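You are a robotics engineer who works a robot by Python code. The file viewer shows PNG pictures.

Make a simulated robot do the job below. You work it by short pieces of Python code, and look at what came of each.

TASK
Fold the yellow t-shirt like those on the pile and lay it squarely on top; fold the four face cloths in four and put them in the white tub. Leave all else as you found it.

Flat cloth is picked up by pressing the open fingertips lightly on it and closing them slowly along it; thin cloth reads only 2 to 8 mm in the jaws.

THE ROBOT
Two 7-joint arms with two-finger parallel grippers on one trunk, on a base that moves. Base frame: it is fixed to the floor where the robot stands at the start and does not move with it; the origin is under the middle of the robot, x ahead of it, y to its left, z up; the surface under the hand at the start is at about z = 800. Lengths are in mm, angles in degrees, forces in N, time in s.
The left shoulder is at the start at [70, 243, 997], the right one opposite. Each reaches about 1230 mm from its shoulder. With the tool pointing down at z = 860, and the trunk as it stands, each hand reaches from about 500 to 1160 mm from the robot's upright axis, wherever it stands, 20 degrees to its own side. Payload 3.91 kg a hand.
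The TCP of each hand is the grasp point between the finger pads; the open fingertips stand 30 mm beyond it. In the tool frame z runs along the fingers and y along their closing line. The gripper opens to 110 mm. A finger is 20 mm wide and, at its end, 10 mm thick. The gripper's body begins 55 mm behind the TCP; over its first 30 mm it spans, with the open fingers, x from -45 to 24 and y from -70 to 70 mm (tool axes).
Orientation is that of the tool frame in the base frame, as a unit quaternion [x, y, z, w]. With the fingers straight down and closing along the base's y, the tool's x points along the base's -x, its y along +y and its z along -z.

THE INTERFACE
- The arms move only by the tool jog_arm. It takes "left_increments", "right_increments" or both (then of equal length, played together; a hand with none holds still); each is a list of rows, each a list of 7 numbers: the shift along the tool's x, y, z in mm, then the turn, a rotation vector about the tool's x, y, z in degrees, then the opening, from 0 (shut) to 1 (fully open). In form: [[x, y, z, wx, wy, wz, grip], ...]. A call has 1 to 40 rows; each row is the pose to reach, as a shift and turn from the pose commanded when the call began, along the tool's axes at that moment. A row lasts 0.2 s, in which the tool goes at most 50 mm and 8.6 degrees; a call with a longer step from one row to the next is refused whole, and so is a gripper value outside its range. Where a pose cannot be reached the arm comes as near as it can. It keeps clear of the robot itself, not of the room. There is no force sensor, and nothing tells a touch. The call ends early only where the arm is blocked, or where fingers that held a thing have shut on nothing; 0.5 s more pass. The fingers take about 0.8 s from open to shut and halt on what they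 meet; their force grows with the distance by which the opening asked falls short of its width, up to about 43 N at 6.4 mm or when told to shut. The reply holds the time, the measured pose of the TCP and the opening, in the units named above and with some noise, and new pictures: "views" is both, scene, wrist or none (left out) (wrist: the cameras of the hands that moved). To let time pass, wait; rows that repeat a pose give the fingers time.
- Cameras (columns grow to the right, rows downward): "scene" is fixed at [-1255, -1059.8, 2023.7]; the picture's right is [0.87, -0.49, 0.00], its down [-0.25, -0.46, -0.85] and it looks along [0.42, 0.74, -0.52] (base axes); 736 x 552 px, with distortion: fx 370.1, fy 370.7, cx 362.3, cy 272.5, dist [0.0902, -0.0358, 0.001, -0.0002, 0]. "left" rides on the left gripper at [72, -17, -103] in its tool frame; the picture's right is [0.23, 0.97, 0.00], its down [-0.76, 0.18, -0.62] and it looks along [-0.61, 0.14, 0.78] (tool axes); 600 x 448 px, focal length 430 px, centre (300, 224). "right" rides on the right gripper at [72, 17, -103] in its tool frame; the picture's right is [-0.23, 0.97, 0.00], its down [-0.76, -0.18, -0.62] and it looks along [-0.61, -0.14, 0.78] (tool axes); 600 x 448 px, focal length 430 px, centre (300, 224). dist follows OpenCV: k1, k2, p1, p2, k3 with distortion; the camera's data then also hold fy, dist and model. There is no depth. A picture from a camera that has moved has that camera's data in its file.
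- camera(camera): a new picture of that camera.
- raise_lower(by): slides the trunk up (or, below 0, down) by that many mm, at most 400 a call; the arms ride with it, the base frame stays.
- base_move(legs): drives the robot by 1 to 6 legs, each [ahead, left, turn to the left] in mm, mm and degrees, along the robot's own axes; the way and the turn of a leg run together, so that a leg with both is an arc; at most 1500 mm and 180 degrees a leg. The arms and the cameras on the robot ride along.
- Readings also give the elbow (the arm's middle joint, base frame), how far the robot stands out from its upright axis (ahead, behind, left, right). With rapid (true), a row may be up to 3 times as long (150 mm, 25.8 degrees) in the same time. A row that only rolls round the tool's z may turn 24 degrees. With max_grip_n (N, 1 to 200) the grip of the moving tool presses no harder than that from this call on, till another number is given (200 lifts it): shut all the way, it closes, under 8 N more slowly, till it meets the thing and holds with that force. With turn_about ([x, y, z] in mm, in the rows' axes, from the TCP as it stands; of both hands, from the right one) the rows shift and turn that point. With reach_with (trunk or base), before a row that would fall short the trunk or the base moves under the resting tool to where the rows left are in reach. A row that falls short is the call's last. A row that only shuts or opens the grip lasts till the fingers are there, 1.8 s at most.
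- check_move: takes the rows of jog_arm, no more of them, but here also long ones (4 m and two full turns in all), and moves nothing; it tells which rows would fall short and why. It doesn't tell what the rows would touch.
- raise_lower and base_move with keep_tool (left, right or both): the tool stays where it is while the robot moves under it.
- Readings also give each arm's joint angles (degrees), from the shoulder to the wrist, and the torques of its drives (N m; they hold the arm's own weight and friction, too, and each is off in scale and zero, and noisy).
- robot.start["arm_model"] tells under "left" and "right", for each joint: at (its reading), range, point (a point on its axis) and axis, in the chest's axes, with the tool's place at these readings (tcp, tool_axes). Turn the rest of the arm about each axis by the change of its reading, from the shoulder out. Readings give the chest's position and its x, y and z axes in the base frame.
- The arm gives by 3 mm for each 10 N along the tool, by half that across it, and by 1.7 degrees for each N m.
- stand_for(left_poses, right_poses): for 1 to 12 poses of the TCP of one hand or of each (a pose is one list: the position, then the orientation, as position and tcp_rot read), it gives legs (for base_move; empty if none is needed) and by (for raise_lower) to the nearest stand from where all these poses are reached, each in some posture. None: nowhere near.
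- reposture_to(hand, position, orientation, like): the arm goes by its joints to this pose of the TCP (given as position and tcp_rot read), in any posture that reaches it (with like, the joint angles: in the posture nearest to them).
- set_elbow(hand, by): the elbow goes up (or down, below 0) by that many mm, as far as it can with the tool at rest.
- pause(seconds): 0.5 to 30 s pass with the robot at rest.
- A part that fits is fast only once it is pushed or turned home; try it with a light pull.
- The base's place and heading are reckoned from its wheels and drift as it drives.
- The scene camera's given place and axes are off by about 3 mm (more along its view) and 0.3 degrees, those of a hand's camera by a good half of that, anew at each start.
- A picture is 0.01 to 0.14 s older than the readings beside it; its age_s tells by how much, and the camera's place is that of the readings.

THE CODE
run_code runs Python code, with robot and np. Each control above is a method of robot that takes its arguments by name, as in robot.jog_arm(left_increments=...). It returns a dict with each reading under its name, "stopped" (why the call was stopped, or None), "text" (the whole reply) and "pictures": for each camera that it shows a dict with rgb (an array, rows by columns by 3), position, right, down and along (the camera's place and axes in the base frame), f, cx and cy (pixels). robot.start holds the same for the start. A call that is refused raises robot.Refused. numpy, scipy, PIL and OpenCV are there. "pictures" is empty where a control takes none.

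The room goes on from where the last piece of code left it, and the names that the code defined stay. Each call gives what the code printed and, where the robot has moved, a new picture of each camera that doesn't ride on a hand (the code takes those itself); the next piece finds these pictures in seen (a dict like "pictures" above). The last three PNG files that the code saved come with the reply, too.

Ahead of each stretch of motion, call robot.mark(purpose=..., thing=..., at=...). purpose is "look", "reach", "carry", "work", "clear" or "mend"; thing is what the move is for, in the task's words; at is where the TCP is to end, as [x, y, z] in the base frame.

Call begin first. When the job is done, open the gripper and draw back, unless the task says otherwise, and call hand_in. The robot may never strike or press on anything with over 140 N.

Request:
begin()

```text
The code runs in /workdir/runs/start0.
time: 0.0
left_position: [898.6, 52.1, 961.1]
left_tcp_rot: [0.0, 1.0, 0.001, 0.0]
left_finger_gap: 110.0
left_joint angles: [101.1, 24.6, -89.7, 78.1, 98.5, -96.5, 54.0]
left_joint torques: [44.92, -1.97, 22.99, 0.39, 0.25, 0.15, 0.04]
left_elbow: [568.0, 434.0, 1095.0]
right_position: [590.0, -447.3, 1022.2]
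right_tcp_rot: [0.0, 1.0, 0.0, -0.001]
right_finger_gap: 110.0
right_joint angles: [143.4, 73.6, -124.2, 119.2, -69.9, 98.6, -137.2]
right_joint torques: [27.09, -40.08, 19.11, -5.86, -0.02, 0.19, 0.13]
right_elbow: [195.0, -753.0, 1131.0]
trunk travel left (down, up): [-442.0, 498.0]
robot x, y, heading: [0.6, -0.4, 0.0]
stands out: [960.0, 270.0, 510.0, 850.0]
chest position: [9.1, -2.9, 996.0]
chest axes: [[1.0, 0.0002, -0.0091], [-0.0001, 1.0, 0.0029], [0.0091, -0.0029, 1.0]]
at 0 s; pictures: scene
```

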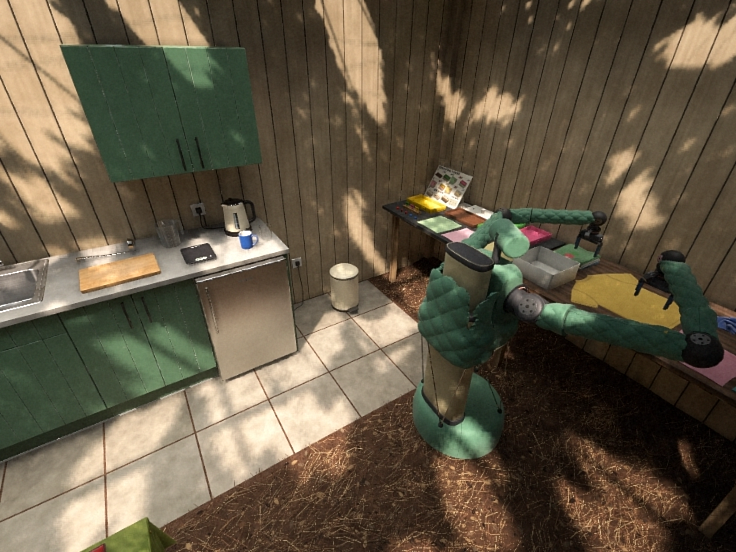

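```python
from PIL import Image
import cv2, json
print(robot.start.keys())
print(robot.start['text'])
print(robot.start['arm_model'])
P={}
for c in ['scene','left','right']:
    r=robot.camera(camera=c)
    P[c]=r['pictures'][c]
    print({k:v for k,v in P[c].items() if k!='rgb'})
Image.fromarray(P['scene']['rgb'][140:420,360:736]).resize((1504,1120),Image.BICUBIC).save('s.png')
Image.fromarray(P['left']['rgb']).save('l.png')
Image.fromarray(P['right']['rgb']).save('r.png')
```

```text
dict_keys(['stopped', 'text', 'time', 'left_position', 'left_tcp_rot', 'left_finger_gap', 'left_joint angles', 'left_joint torques', 'left_elbow', 'right_position', 'right_tcp_rot', 'right_finger_gap', 'right_joint angles', 'right_joint torques', 'right_elbow', 'trunk travel left (down, up)', 'robot x, y, heading', 'stands out', 'chest position', 'chest axes', 'pictures', 'arm_model'])
time: 0.0
left_position: [898.6, 52.1, 961.1]
left_tcp_rot: [0.0, 1.0, 0.001, 0.0]
left_finger_gap: 110.0
left_joint angles: [101.1, 24.6, -89.7, 78.1, 98.5, -96.5, 54.0]
left_joint torques: [44.92, -1.97, 22.99, 0.39, 0.25, 0.15, 0.04]
left_elbow: [568.0, 434.0, 1095.0]
right_position: [590.0, -447.3, 1022.2]
right_tcp_rot: [0.0, 1.0, 0.0, -0.001]
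right_finger_gap: 110.0
right_joint angles: [143.4, 73.6, -124.2, 119.2, -69.9, 98.6, -137.2]
right_joint torques: [27.09, -40.08, 19.11, -5.86, -0.02, 0.19, 0.13]
right_elbow: [195.0, -753.0, 1131.0]
trunk travel left (down, up): [-442.0, 498.0]
robot x, y, heading: [0.6, -0.4, 0.0]
stands out: [960.0, 270.0, 510.0, 850.0]
chest position: [9.1, -2.9, 996.0]
chest axes: [[1.0, 0.0002, -0.0091], [-0.0001, 1.0, 0.0029], [0.0091, -0.0029, 1.0]]
{'left': {'at': [101.1, 24.61, -89.73, 78.06, 98.54, -96.5, 53.97], 'range': [[-66.0, 170.0], [-23.0, 147.0], [-147.0, 147.0], [2.0, 144.0], [-164.0, 164.0], [-115.0, 115.0], [-172.0, 172.0]], 'point': [[60.9, 158.8, 0.8], [60.9, 245.4, 0.6], [205.4, 313.0, 30.1], [557.6, 437.1, 102.4], [679.9, 331.0, 128.6], [877.5, 58.4, 171.6], [878.5, 58.2, 116.6]], 'axis': [[0.0, -1.0, 0.0029], [-0.2015, 0.0029, 0.9795], [-0.8905, -0.4169, -0.182], [0.2034, -0.0071, -0.9791], [-0.5823, 0.803, -0.1269], [-0.8086, -0.5882, -0.0121], [-0.0179, 0.004, 0.9998]], 'slides': [False, False, False, False, False, False, False], 'tcp': [880.9, 57.6, -18.3], 'tool_axes': [[-0.9998, -0.0001, -0.0179], [0.0, 1.0, -0.004], [0.0179, -0.004, -0.9998]]}, 'right': {'at': [143.41, 73.6, -124.23, 119.23, -69.93, 98.56, -137.18], 'range': [[-66.0, 170.0], [-23.0, 147.0], [-147.0, 147.0], [2.0, 144.0], [-164.0, 164.0], [-115.0, 115.0], [-172.0, 172.0]], 'point': [[60.9, -153.0, 1.7], [60.9, -239.6, 2.0], [87.9, -395.1, 39.5], [185.0, -749.3, 138.4], [322.6, -668.7, 176.6], [568.1, -440.4, 230.0], [569.0, -440.7, 175.0]], 'axis': [[0.0, -1.0, 0.0029], [0.8083, -0.0017, -0.5887], [0.1662, -0.9587, 0.231], [-0.3507, 0.1615, 0.9225], [0.7232, 0.6726, 0.1572], [-0.6792, 0.7338, -0.0146], [0.0161, -0.005, -0.9999]], 'slides': [False, False, False, False, False, False, False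], 'tcp': [571.1, -441.4, 40.0], 'tool_axes': [[-0.9999, 0.0004, -0.0161], [0.0005, 1.0, -0.005], [0.0161, -0.005, -0.9999]]}}
{'position': array([-1255. , -1059.8,  2023.7]), 'right': array([ 0.8727, -0.4882,  0.    ]), 'down': array([-0.2548, -0.4556, -0.853 ]), 'along': array([ 0.4164,  0.7444, -0.522 ]), 'f': 370.1, 'cx': 362.3, 'cy': 272.5, 'fy': 370.7, 'dist': array([ 0.0902, -0.0358,  0.001 , -0.0002,  0.    ]), 'model': 'radial', 'age_s': 0.056}
{'position': array([ 825.6,   33.8, 1065. ]), 'right': array([-0.2258,  0.9742,  0.0016]), 'down': array([0.7617, 0.1756, 0.6237]), 'along': array([ 0.6073,  0.142 , -0.7816]), 'f': 430.3, 'cx': 300.0, 'cy': 224.0, 'age_s': 0.019}
{'position': array([ 517.1, -430.3, 1124.9]), 'right': array([2.292e-01, 9.734e-01, 2.000e-04]), 'down': array([ 0.7623, -0.1796,  0.6217]), 'along': array([ 0.6053, -0.1423, -0.7832]), 'f': 430.3, 'cx': 300.0, 'cy': 224.0, 'age_s': 0.049}
at 0 s; pictures: s.png, l.png, r.png
```

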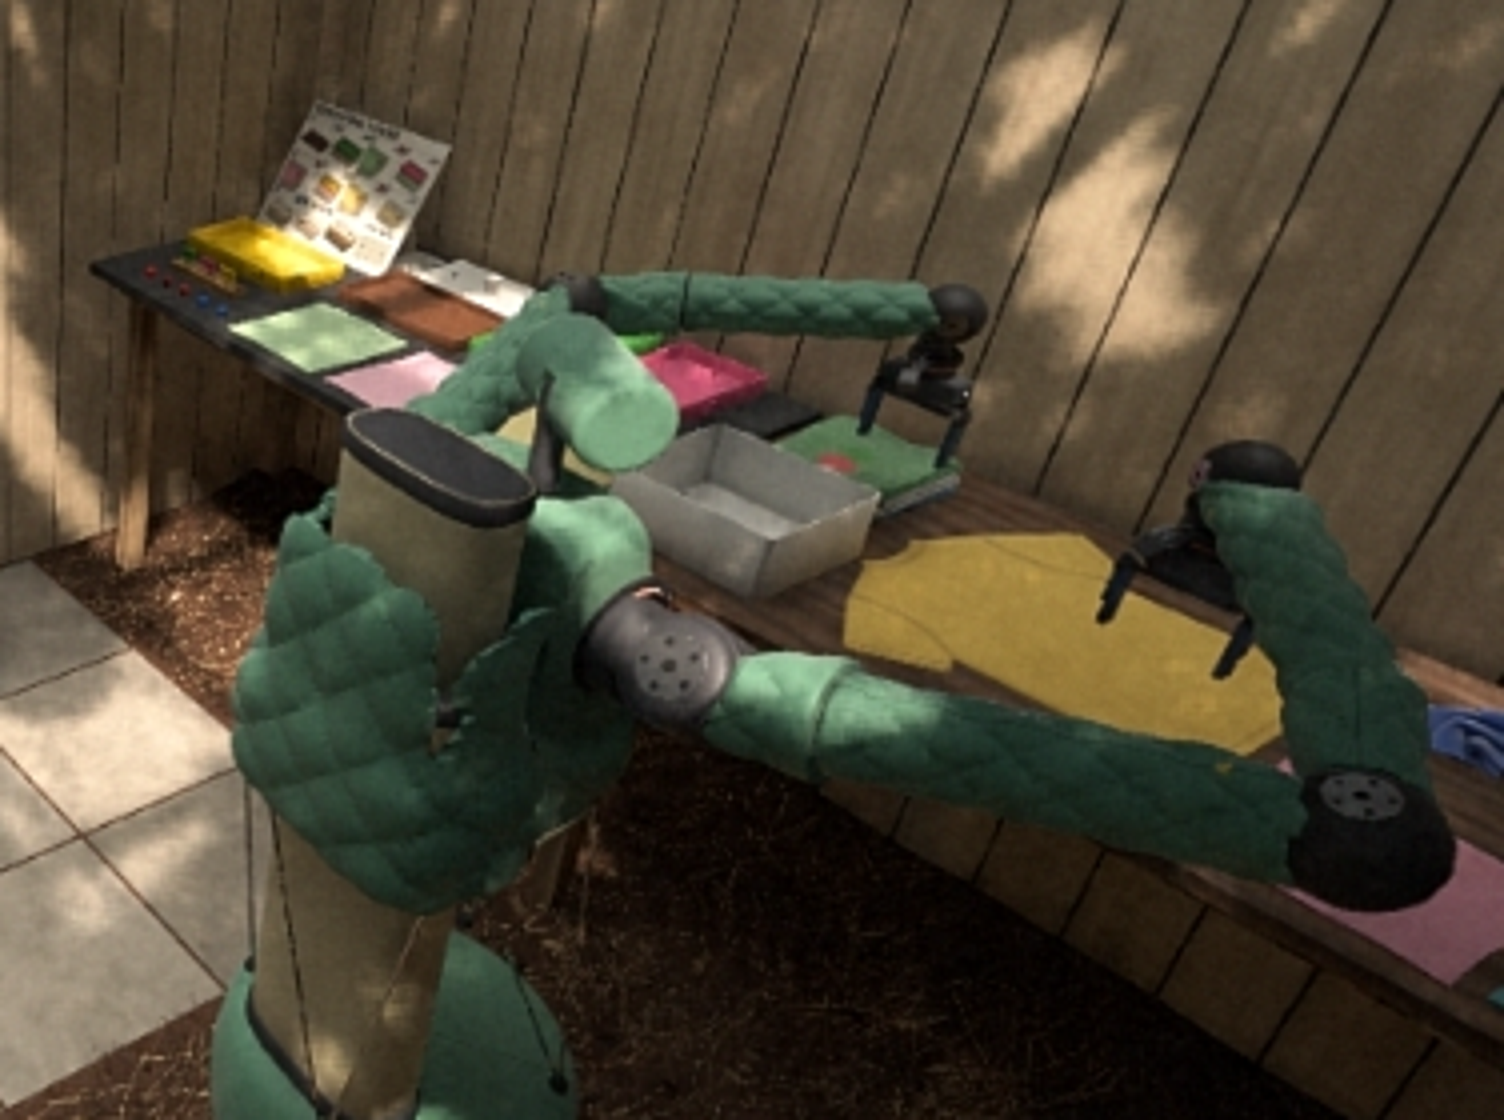

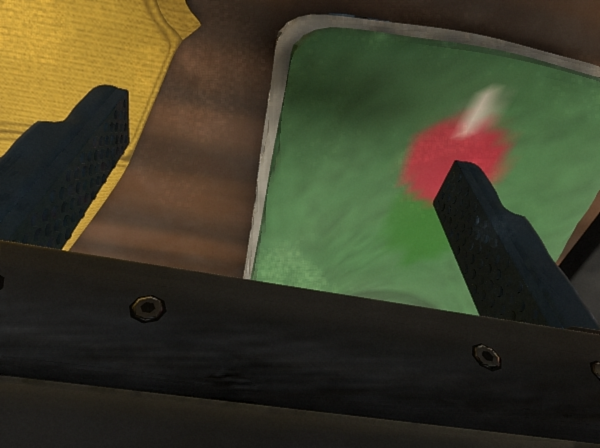

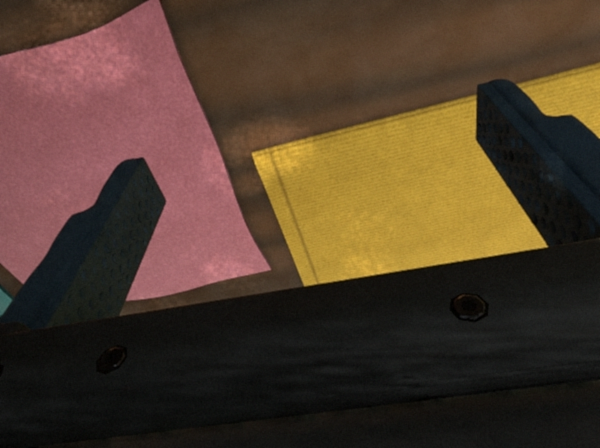

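```python
from scipy.spatial.transform import Rotation as Rot
def proj(p,X):
    X=np.asarray(X,float); d=X-p['position']
    z=d@p['along']; x=(d@p['right'])/z; y=(d@p['down'])/z
    if 'dist' in p:
        k1,k2,p1,p2,k3=p['dist']; r2=x*x+y*y
        ra=1+k1*r2+k2*r2**2+k3*r2**3
        x,y=x*ra+2*p1*x*y+p2*(r2+2*x*x), y*ra+p1*(r2+2*y*y)+2*p2*x*y
        bad=r2>1.8
    else: bad=z<0
    u=p['cx']+p['f']*x; v=p['cy']+p.get('fy',p['f'])*y
    u=np.where((z<=0)|bad,-1e4,u)
    return np.stack([u,v],-1)
def ray(p,u,v):
    if 'dist' in p:
        K=np.array([[p['f'],0,p['cx']],[0,p['fy'],p['cy']],[0,0,1]])
        x,y=cv2.undistortPoints(np.array([[[u,v]]],float),K,np.array(p['dist']))[0,0]
    else: x,y=(u-p['cx'])/p['f'],(v-p['cy'])/p['f']
    d=p['along']+x*p['right']+y*p['down']; return d/np.linalg.norm(d)
def bp(p,u,v,z=800):
    d=ray(p,u,v); return p['position']+d*(z-p['position'][2])/d[2]
def tri(obs):
    A=np.zeros((3,3));b=np.zeros(3)
    for p,u,v in obs:
        d=ray(p,u,v);M=np.eye(3)-np.outer(d,d);A+=M;b+=M@p['position']
    X=np.linalg.solve(A,b)
    return X,[np.round(proj(p,X)-[u,v],1) for p,u,v in obs]
def ortho(p,xr,yr,z=800,s=1.0,grid=100,gain=1.0):
    # up=+x, left=+y ; s px per mm
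    xs=xr[1]-np.arange(int((xr[1]-xr[0])*s))/s; ys=yr[1]-np.arange(int((yr[1]-yr[0])*s))/s
    Y,X=np.meshgrid(ys,xs); uv=proj(p,np.stack([X,Y,np.full_like(X,z)],-1)).astype(np.float32)
    im=cv2.remap(p['rgb'],uv[...,0],uv[...,1],cv2.INTER_CUBIC)
    im=np.clip(im*gain,0,255).astype(np.uint8)
    if grid: im=drawgrid(im,xr,yr,s,grid)
    return im
def drawgrid(im,xr,yr,s,grid):
    ov=im.copy()
    for x in range(int(np.ceil(xr[0]/grid))*grid,int(xr[1])+1,grid):
        r=int(round((xr[1]-x)*s)); cv2.line(ov,(0,r),(im.shape[1],r),(255,255,255),1)
    for y in range(int(np.ceil(yr[0]/grid))*grid,int(yr[1])+1,grid):
        c=int(round((yr[1]-y)*s)); cv2.line(ov,(c,0),(c,im.shape[0]),(255,255,255),1)
    im=cv2.addWeighted(ov,0.3,im,0.7,0)
    for x in range(int(np.ceil(xr[0]/grid))*grid,int(xr[1])+1,grid):
        r=int(round((xr[1]-x)*s)); cv2.putText(im,str(x),(2,r-2),0,0.4,(0,255,255),1,cv2.LINE_AA)
    for y in range(int(np.ceil(yr[0]/grid))*grid,int(yr[1])+1,grid):
        c=int(round((yr[1]-y)*s)); cv2.putText(im,str(y),(c+2,12),0,0.4,(0,255,255),1,cv2.LINE_AA)
    return im
def save(im,n): Image.fromarray(im).save(n)
def avgscene(n=6):
    ps=[robot.camera(camera='scene')['pictures']['scene'] for i in range(n)]
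    p=dict(ps[0]); p['rgb']=np.mean([q['rgb'] for q in ps],0).round().astype(np.uint8); return p
S0=avgscene()
save(ortho(S0,(300,1300),(-1100,500),s=0.9,gain=1.4),'a.png')
save(ortho(S0,(300,1300),(200,1800),s=0.9,gain=1.1),'b.png')
save(np.maximum(ortho(P['left'],(400,1200),(-900,400),s=1.1),ortho(P['right'],(400,1200),(-900,400),s=1.1)),'c.png')
print(robot.camera(camera='scene')['time'])
```

```text
Traceback (most recent call last):
  File "code2", line 57, in <module>
    print(robot.camera(camera='scene')['time'])
          ~~~~~~~~~~~~~~~~~~~~~~~~~~~~^^^^^^^^
KeyError: 'time'
at 0 s; pictures: a.png, b.png, c.png
```

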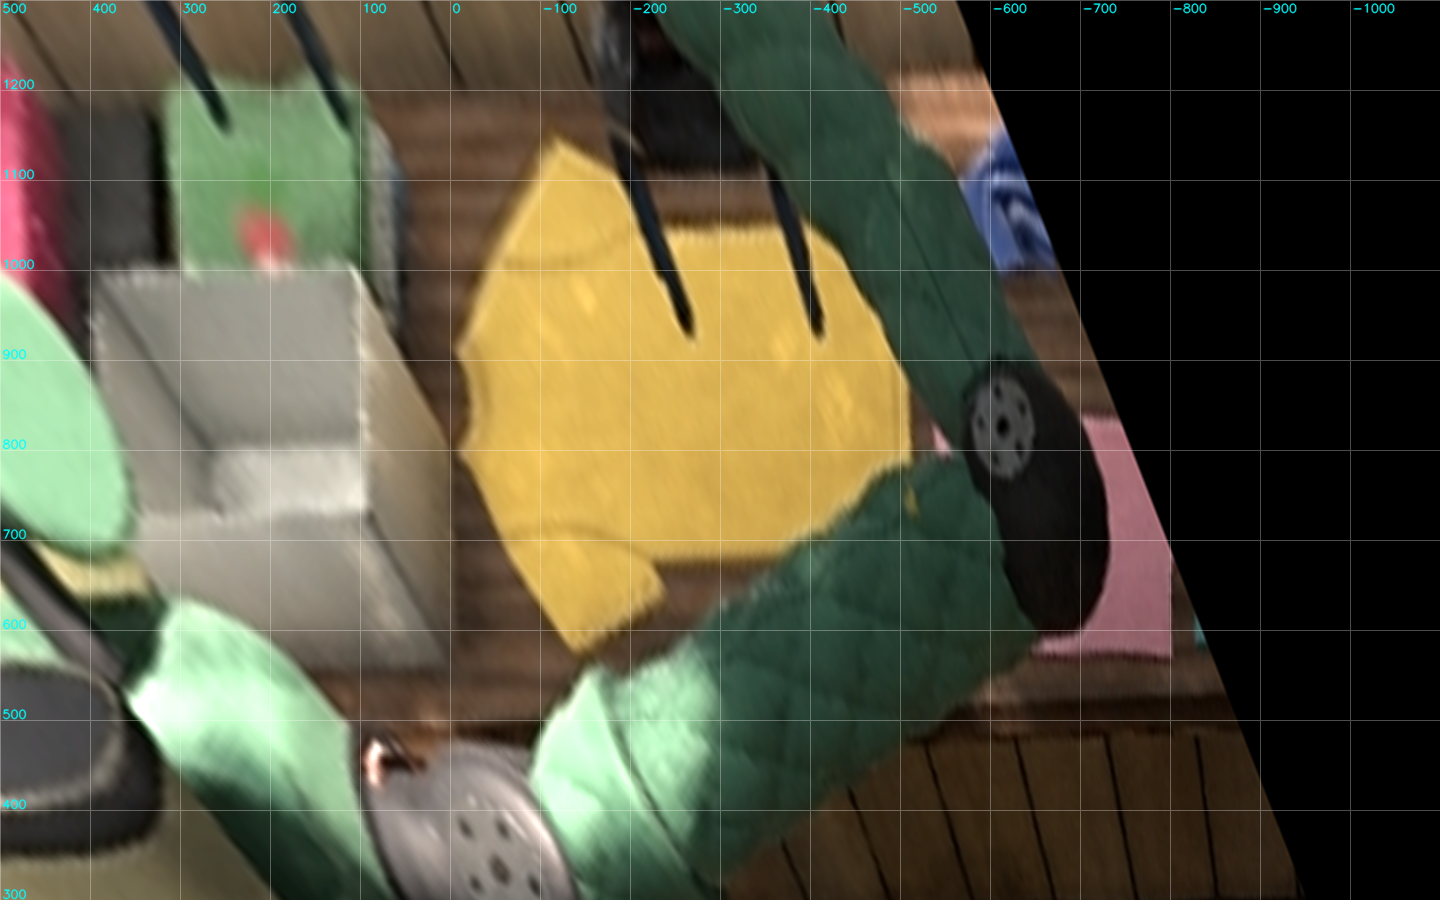

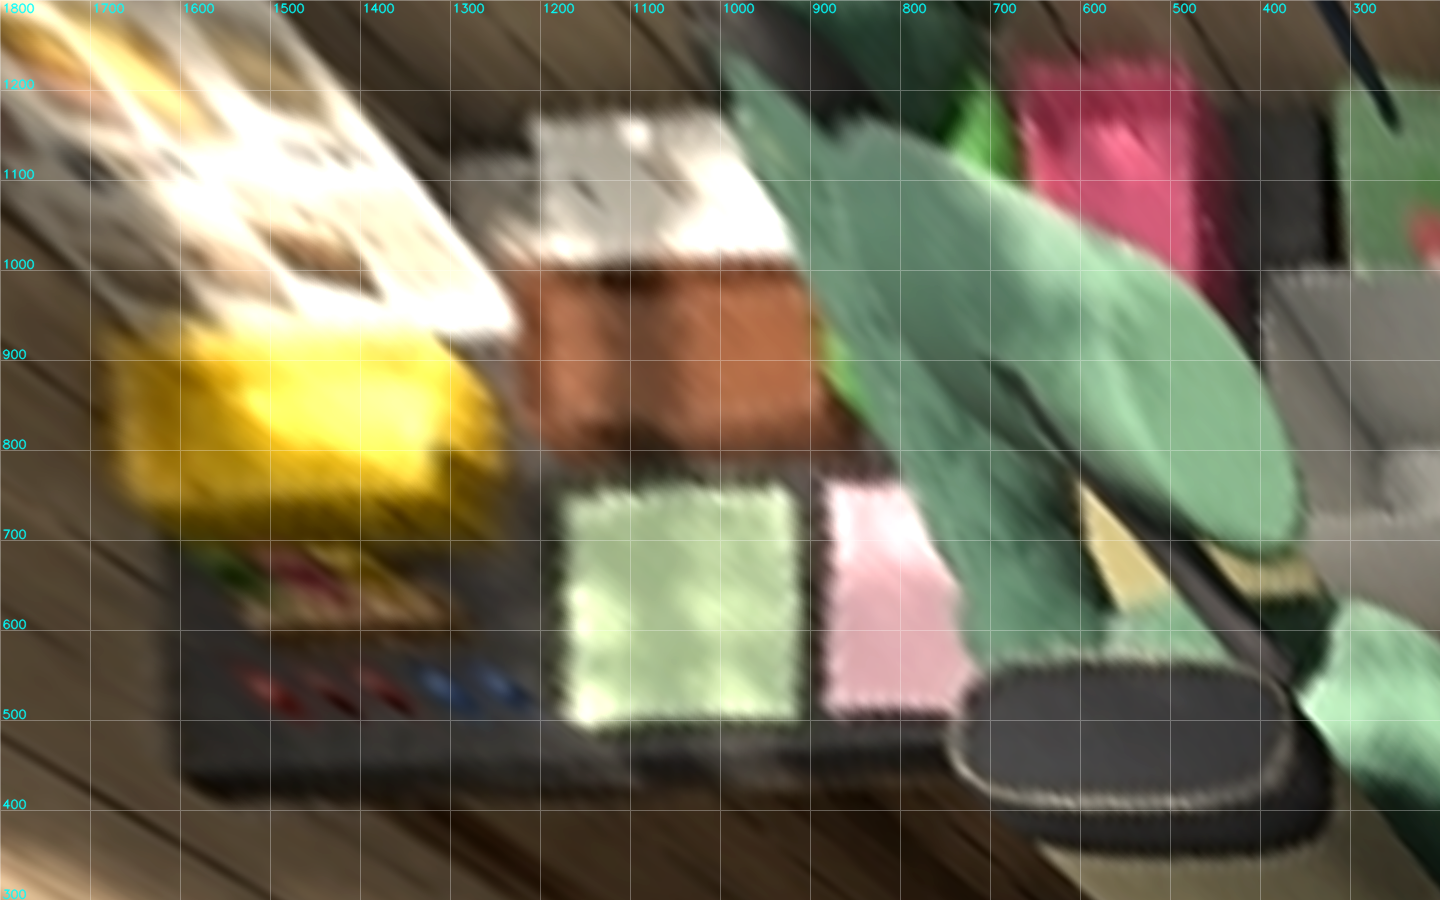

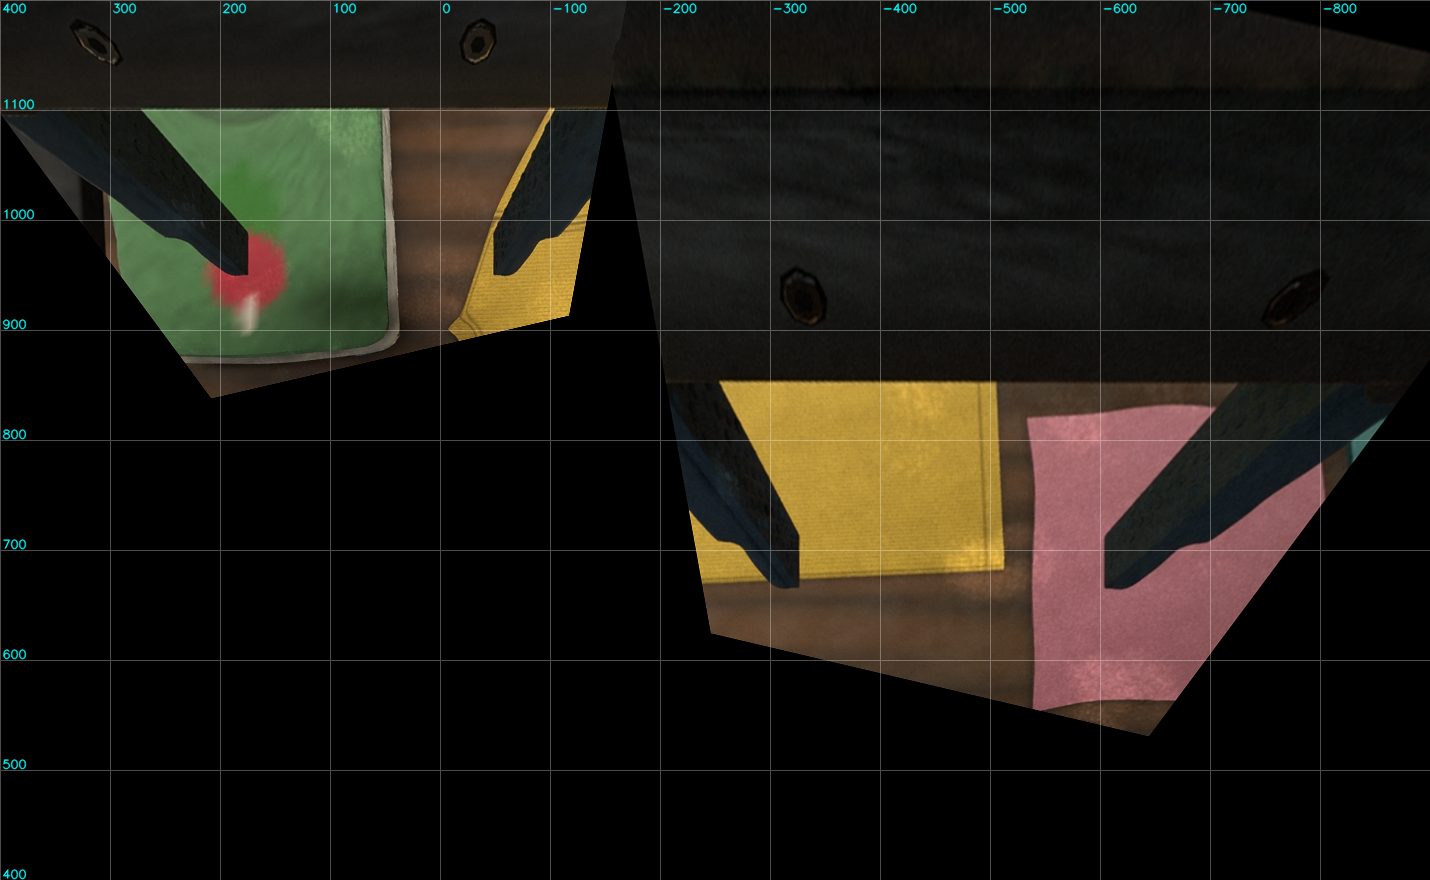

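```python
from scipy.spatial.transform import Slerp
R0=Rot.from_quat([0,1,0,0])
def ori(yaw=0,tilt=0,roll=0):
    # tilt>0: fingers point back (toward the camera's side); roll about the heading
    return Rot.from_euler('z',yaw,degrees=True)*Rot.from_euler('y',tilt,degrees=True)*Rot.from_euler('x',roll,degrees=True)*R0
CMD={}; LAST={'r':robot.start}
def sync(r,hands=('left','right')):
    for h in hands:
        g=CMD[h][2] if h in CMD else 1.0
        CMD[h]=[np.array(r[h+'_position'],float),Rot.from_quat(r[h+'_tcp_rot']),g]
sync(robot.start)
def torows(h,poses):
    p0,Rr,_=CMD[h]; rows=[]
    for p,R,g in poses:
        rows.append([*map(float,Rr.inv().apply(np.array(p,float)-p0)),*map(float,(Rr.inv()*R).as_rotvec(degrees=True)),float(np.clip(g,0,1))])
    return rows
def lerp(a,b,t):
    return [np.array(a[0],float)*(1-t)+np.array(b[0],float)*t, a[1]*Rot.from_rotvec((a[1].inv()*b[1]).as_rotvec()*t), a[2]*(1-t)+b[2]*t]
def need(a,b,v=40,w=7):
    return max(1,int(np.ceil(max(np.linalg.norm(np.array(a[0],float)-b[0])/v,np.degrees((a[1].inv()*b[1]).magnitude())/w))))
def seg(a,b,n=None,v=40,w=7):
    n=n or need(a,b,v,w); return [lerp(a,b,(i+1)/n) for i in range(n)]
def show(r):
    print('t',r.get('time'),'stopped',r.get('stopped'))
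    for h in ('left','right'):
        print(h,r[h+'_position'],'err',np.round(np.array(r[h+'_position'])-CMD[h][0],1),'ang',round(np.degrees((Rot.from_quat(r[h+'_tcp_rot']).inv()*CMD[h][1]).magnitude()),1),'gap',r[h+'_finger_gap'],'q',r[h+'_joint angles'],'elb',r[h+'_elbow'])
def play(L=None,Rr=None,quiet=False,**kw):
    n=max(len(L or []),len(Rr or []))
    if L: L=L+[L[-1]]*(n-len(L))
    if Rr: Rr=Rr+[Rr[-1]]*(n-len(Rr))
    for i in range(0,n,40):
        a={}
        if L: a['left_increments']=torows('left',L[i:i+40])
        if Rr: a['right_increments']=torows('right',Rr[i:i+40])
        r=robot.jog_arm(**a,**kw); LAST['r']=r
        if L: CMD['left']=list(L[i:i+40][-1])
        if Rr: CMD['right']=list(Rr[i:i+40][-1])
        if r['stopped']:
            print('STOPPED',r['text']); show(r); raise RuntimeError('stopped')
    if not quiet: show(r)
    return r
def check(L=None,Rr=None):
    n=max(len(L or []),len(Rr or []))
    if L: L=L+[L[-1]]*(n-len(L))
    if Rr: Rr=Rr+[Rr[-1]]*(n-len(Rr))
    idx=list(range(n)) if n<=40 else list(np.linspace(0,n-1,40).round().astype(int))
    a={}
    if L: a['left_increments']=torows('left',[L[i] for i in idx])
    if Rr: a['right_increments']=torows('right',[Rr[i] for i in idx])
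    r=robot.check_move(**a); print(r['text']); return r
def cam(c,n=1):
    ps=[robot.camera(camera=c)['pictures'][c] for i in range(n)]
    p=dict(ps[0]); p['rgb']=np.mean([q['rgb'] for q in ps],0).round().astype(np.uint8)
    for k in ('position','right','down','along'): p[k]=np.mean([q[k] for q in ps],0)
    return p
tl=[np.array([660,130,1280.]),ori(0,0),1]; tr=[np.array([600,-620,1350.]),ori(-55,-8),1]
n=max(need(CMD['left'],tl),need(CMD['right'],tr))
L=seg(CMD['left'],tl,n); Rr=seg(CMD['right'],tr,n)
r=check(L,Rr); print(r.keys())
print(bp(S0,700,522,0))
```

```text
every row is in reach
dict_keys(['stopped', 'text', 'every row is in reach', 'pictures'])
[ 661.70324236 -996.18816902    0.        ]
at 0 s; pictures: scene
```

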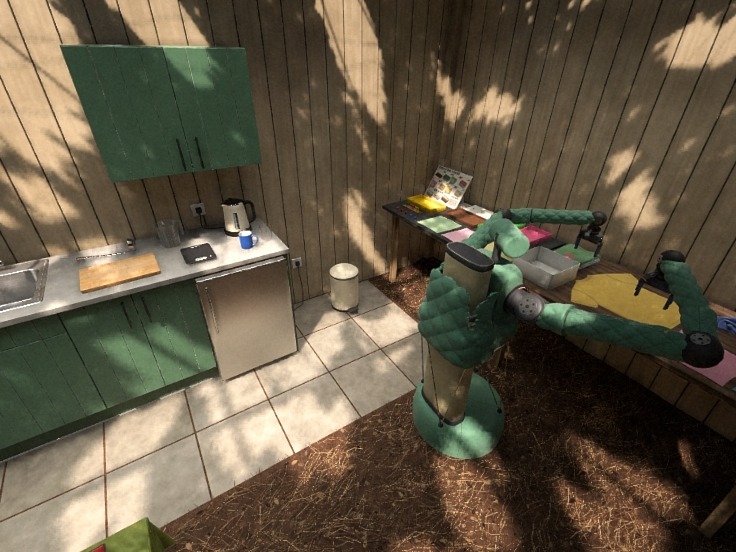

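```python
robot.mark(purpose='look',thing='the pile and the face cloths',at=[660,130,1280])
r=play(L,Rr)
L1=cam('left',3);R1=cam('right',3)
save(np.hstack([L1['rgb'][::-1,::-1],R1['rgb'][::-1,::-1]]),'a.png')
save(ortho(L1,(600,1300),(-400,700),s=1.2,gain=1.3),'b.png')
save(ortho(R1,(300,1400),(-1700,-400),s=1.0,gain=1.3),'c.png')
```

```text
t 3.6 stopped None
left [656.6, 132.2, 1282.3] err [-3.4  2.2  2.3] ang 0.3 gap 110.0 q [132.8, 37.0, -94.2, 95.1, 126.6, -107.6, 62.6] elb [405.0, 538.0, 1304.0]
right [596.8, -618.1, 1352.4] err [-3.2  1.9  2.4] ang 0.3 gap 110.0 q [168.9, 58.9, -136.8, 84.2, -67.0, 116.1, -111.6] elb [154.0, -692.0, 1288.0]
at 4 s; pictures: scene, a.png, b.png, c.png
```

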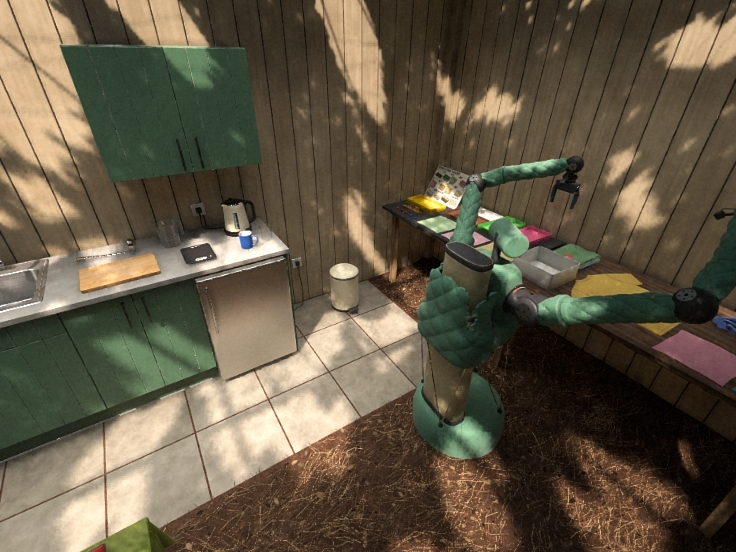

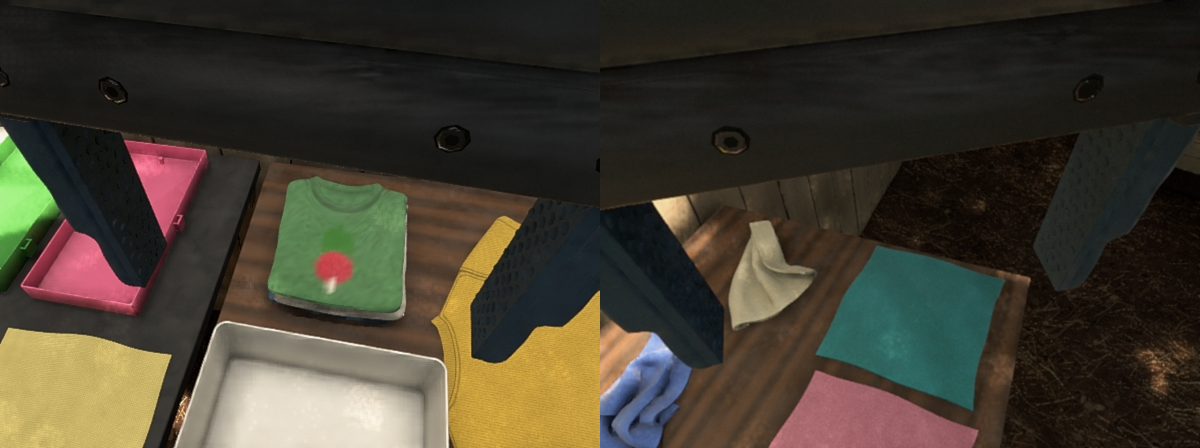

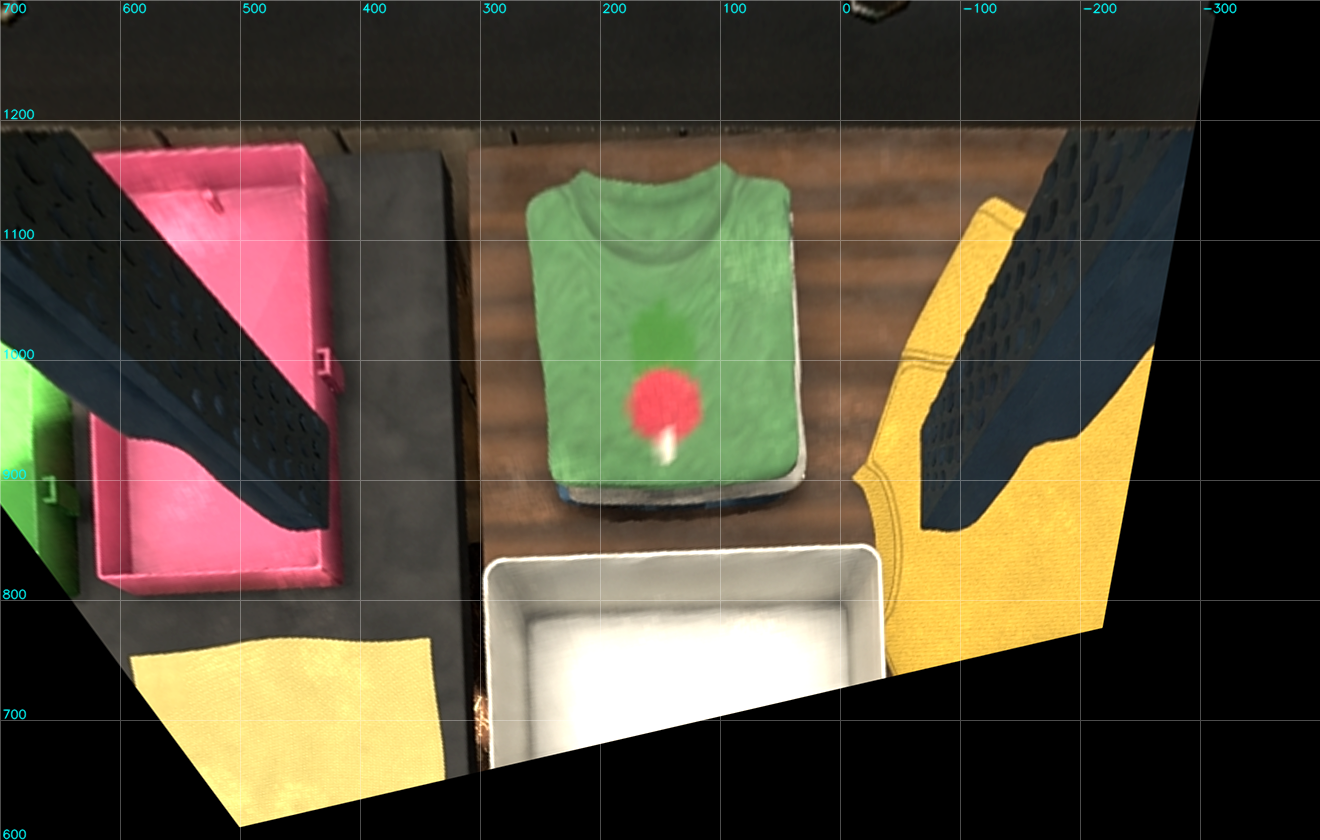

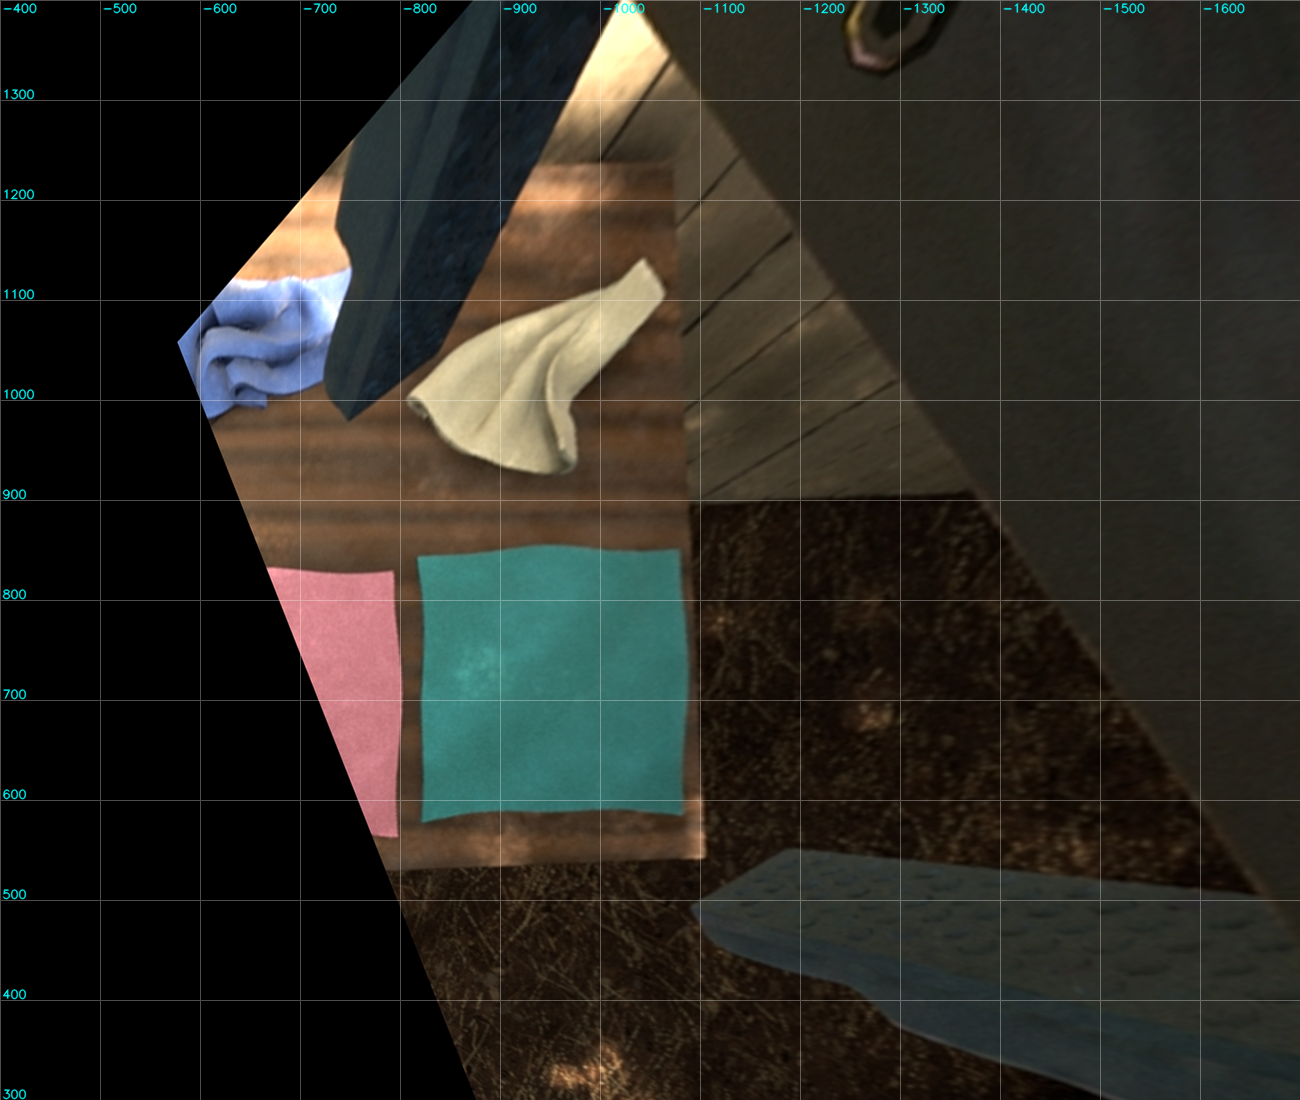

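```python
print(r['text'])
S1=avgscene()
def crop(p,x0,y0,x1,y1,k=4,gain=1.0):
    im=np.clip(p['rgb'][y0:y1,x0:x1]*gain,0,255).astype(np.uint8)
    im=cv2.resize(im,None,fx=k,fy=k,interpolation=cv2.INTER_CUBIC)
    st=20 if k>=3 else 50
    for x in range((x0//st+1)*st,x1,st):
        c=int((x-x0+0.5)*k); cv2.line(im,(c,0),(c,8),(0,255,255),1); cv2.putText(im,str(x),(c-10,20),0,0.4,(0,255,255),1)
    for y in range((y0//st+1)*st,y1,st):
        c=int((y-y0+0.5)*k); cv2.line(im,(0,c),(8,c),(0,255,255),1); cv2.putText(im,str(y),(10,c+4),0,0.4,(0,255,255),1)
    return im
save(crop(L1,100,0,450,300,4,1.2),'a.png')
save(crop(S1,500,220,736,400,6,1.3),'b.png')
save(crop(R1,250,0,600,260,4,1.3)[::-1,::-1],'c.png')
```

```text
time: 3.6
left_position: [656.6, 132.2, 1282.3]
left_tcp_rot: [0.0, 1.0, 0.002, -0.001]
left_finger_gap: 110.0
left_joint angles: [132.8, 37.0, -94.2, 95.1, 126.6, -107.6, 62.6]
left_joint torques: [32.05, -5.92, 16.94, -5.58, 0.27, 0.35, -0.04]
left_elbow: [405.0, 538.0, 1304.0]
right_position: [596.8, -618.1, 1352.4]
right_tcp_rot: [0.459, 0.886, -0.033, 0.06]
right_finger_gap: 110.0
right_joint angles: [168.9, 58.9, -136.8, 84.2, -67.0, 116.1, -111.6]
right_joint torques: [24.89, -53.12, 17.44, -7.7, -0.1, 0.12, 0.04]
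right_elbow: [154.0, -692.0, 1288.0]
left joints allow a turn about the tool's z of: [240.0, -140.0]
right joints allow a turn about the tool's z of: [280.0, -60.0]
trunk travel left (down, up): [-442.0, 498.0]
robot x, y, heading: [0.6, -0.4, 0.0]
stands out: [720.0, 270.0, 620.0, 790.0]
chest position: [7.2, -2.2, 996.8]
chest axes: [[1.0, 0.0001, -0.0072], [-0.0001, 1.0, 0.0022], [0.0072, -0.0022, 1.0]]
at 4 s; pictures: a.png, b.png, c.png
```

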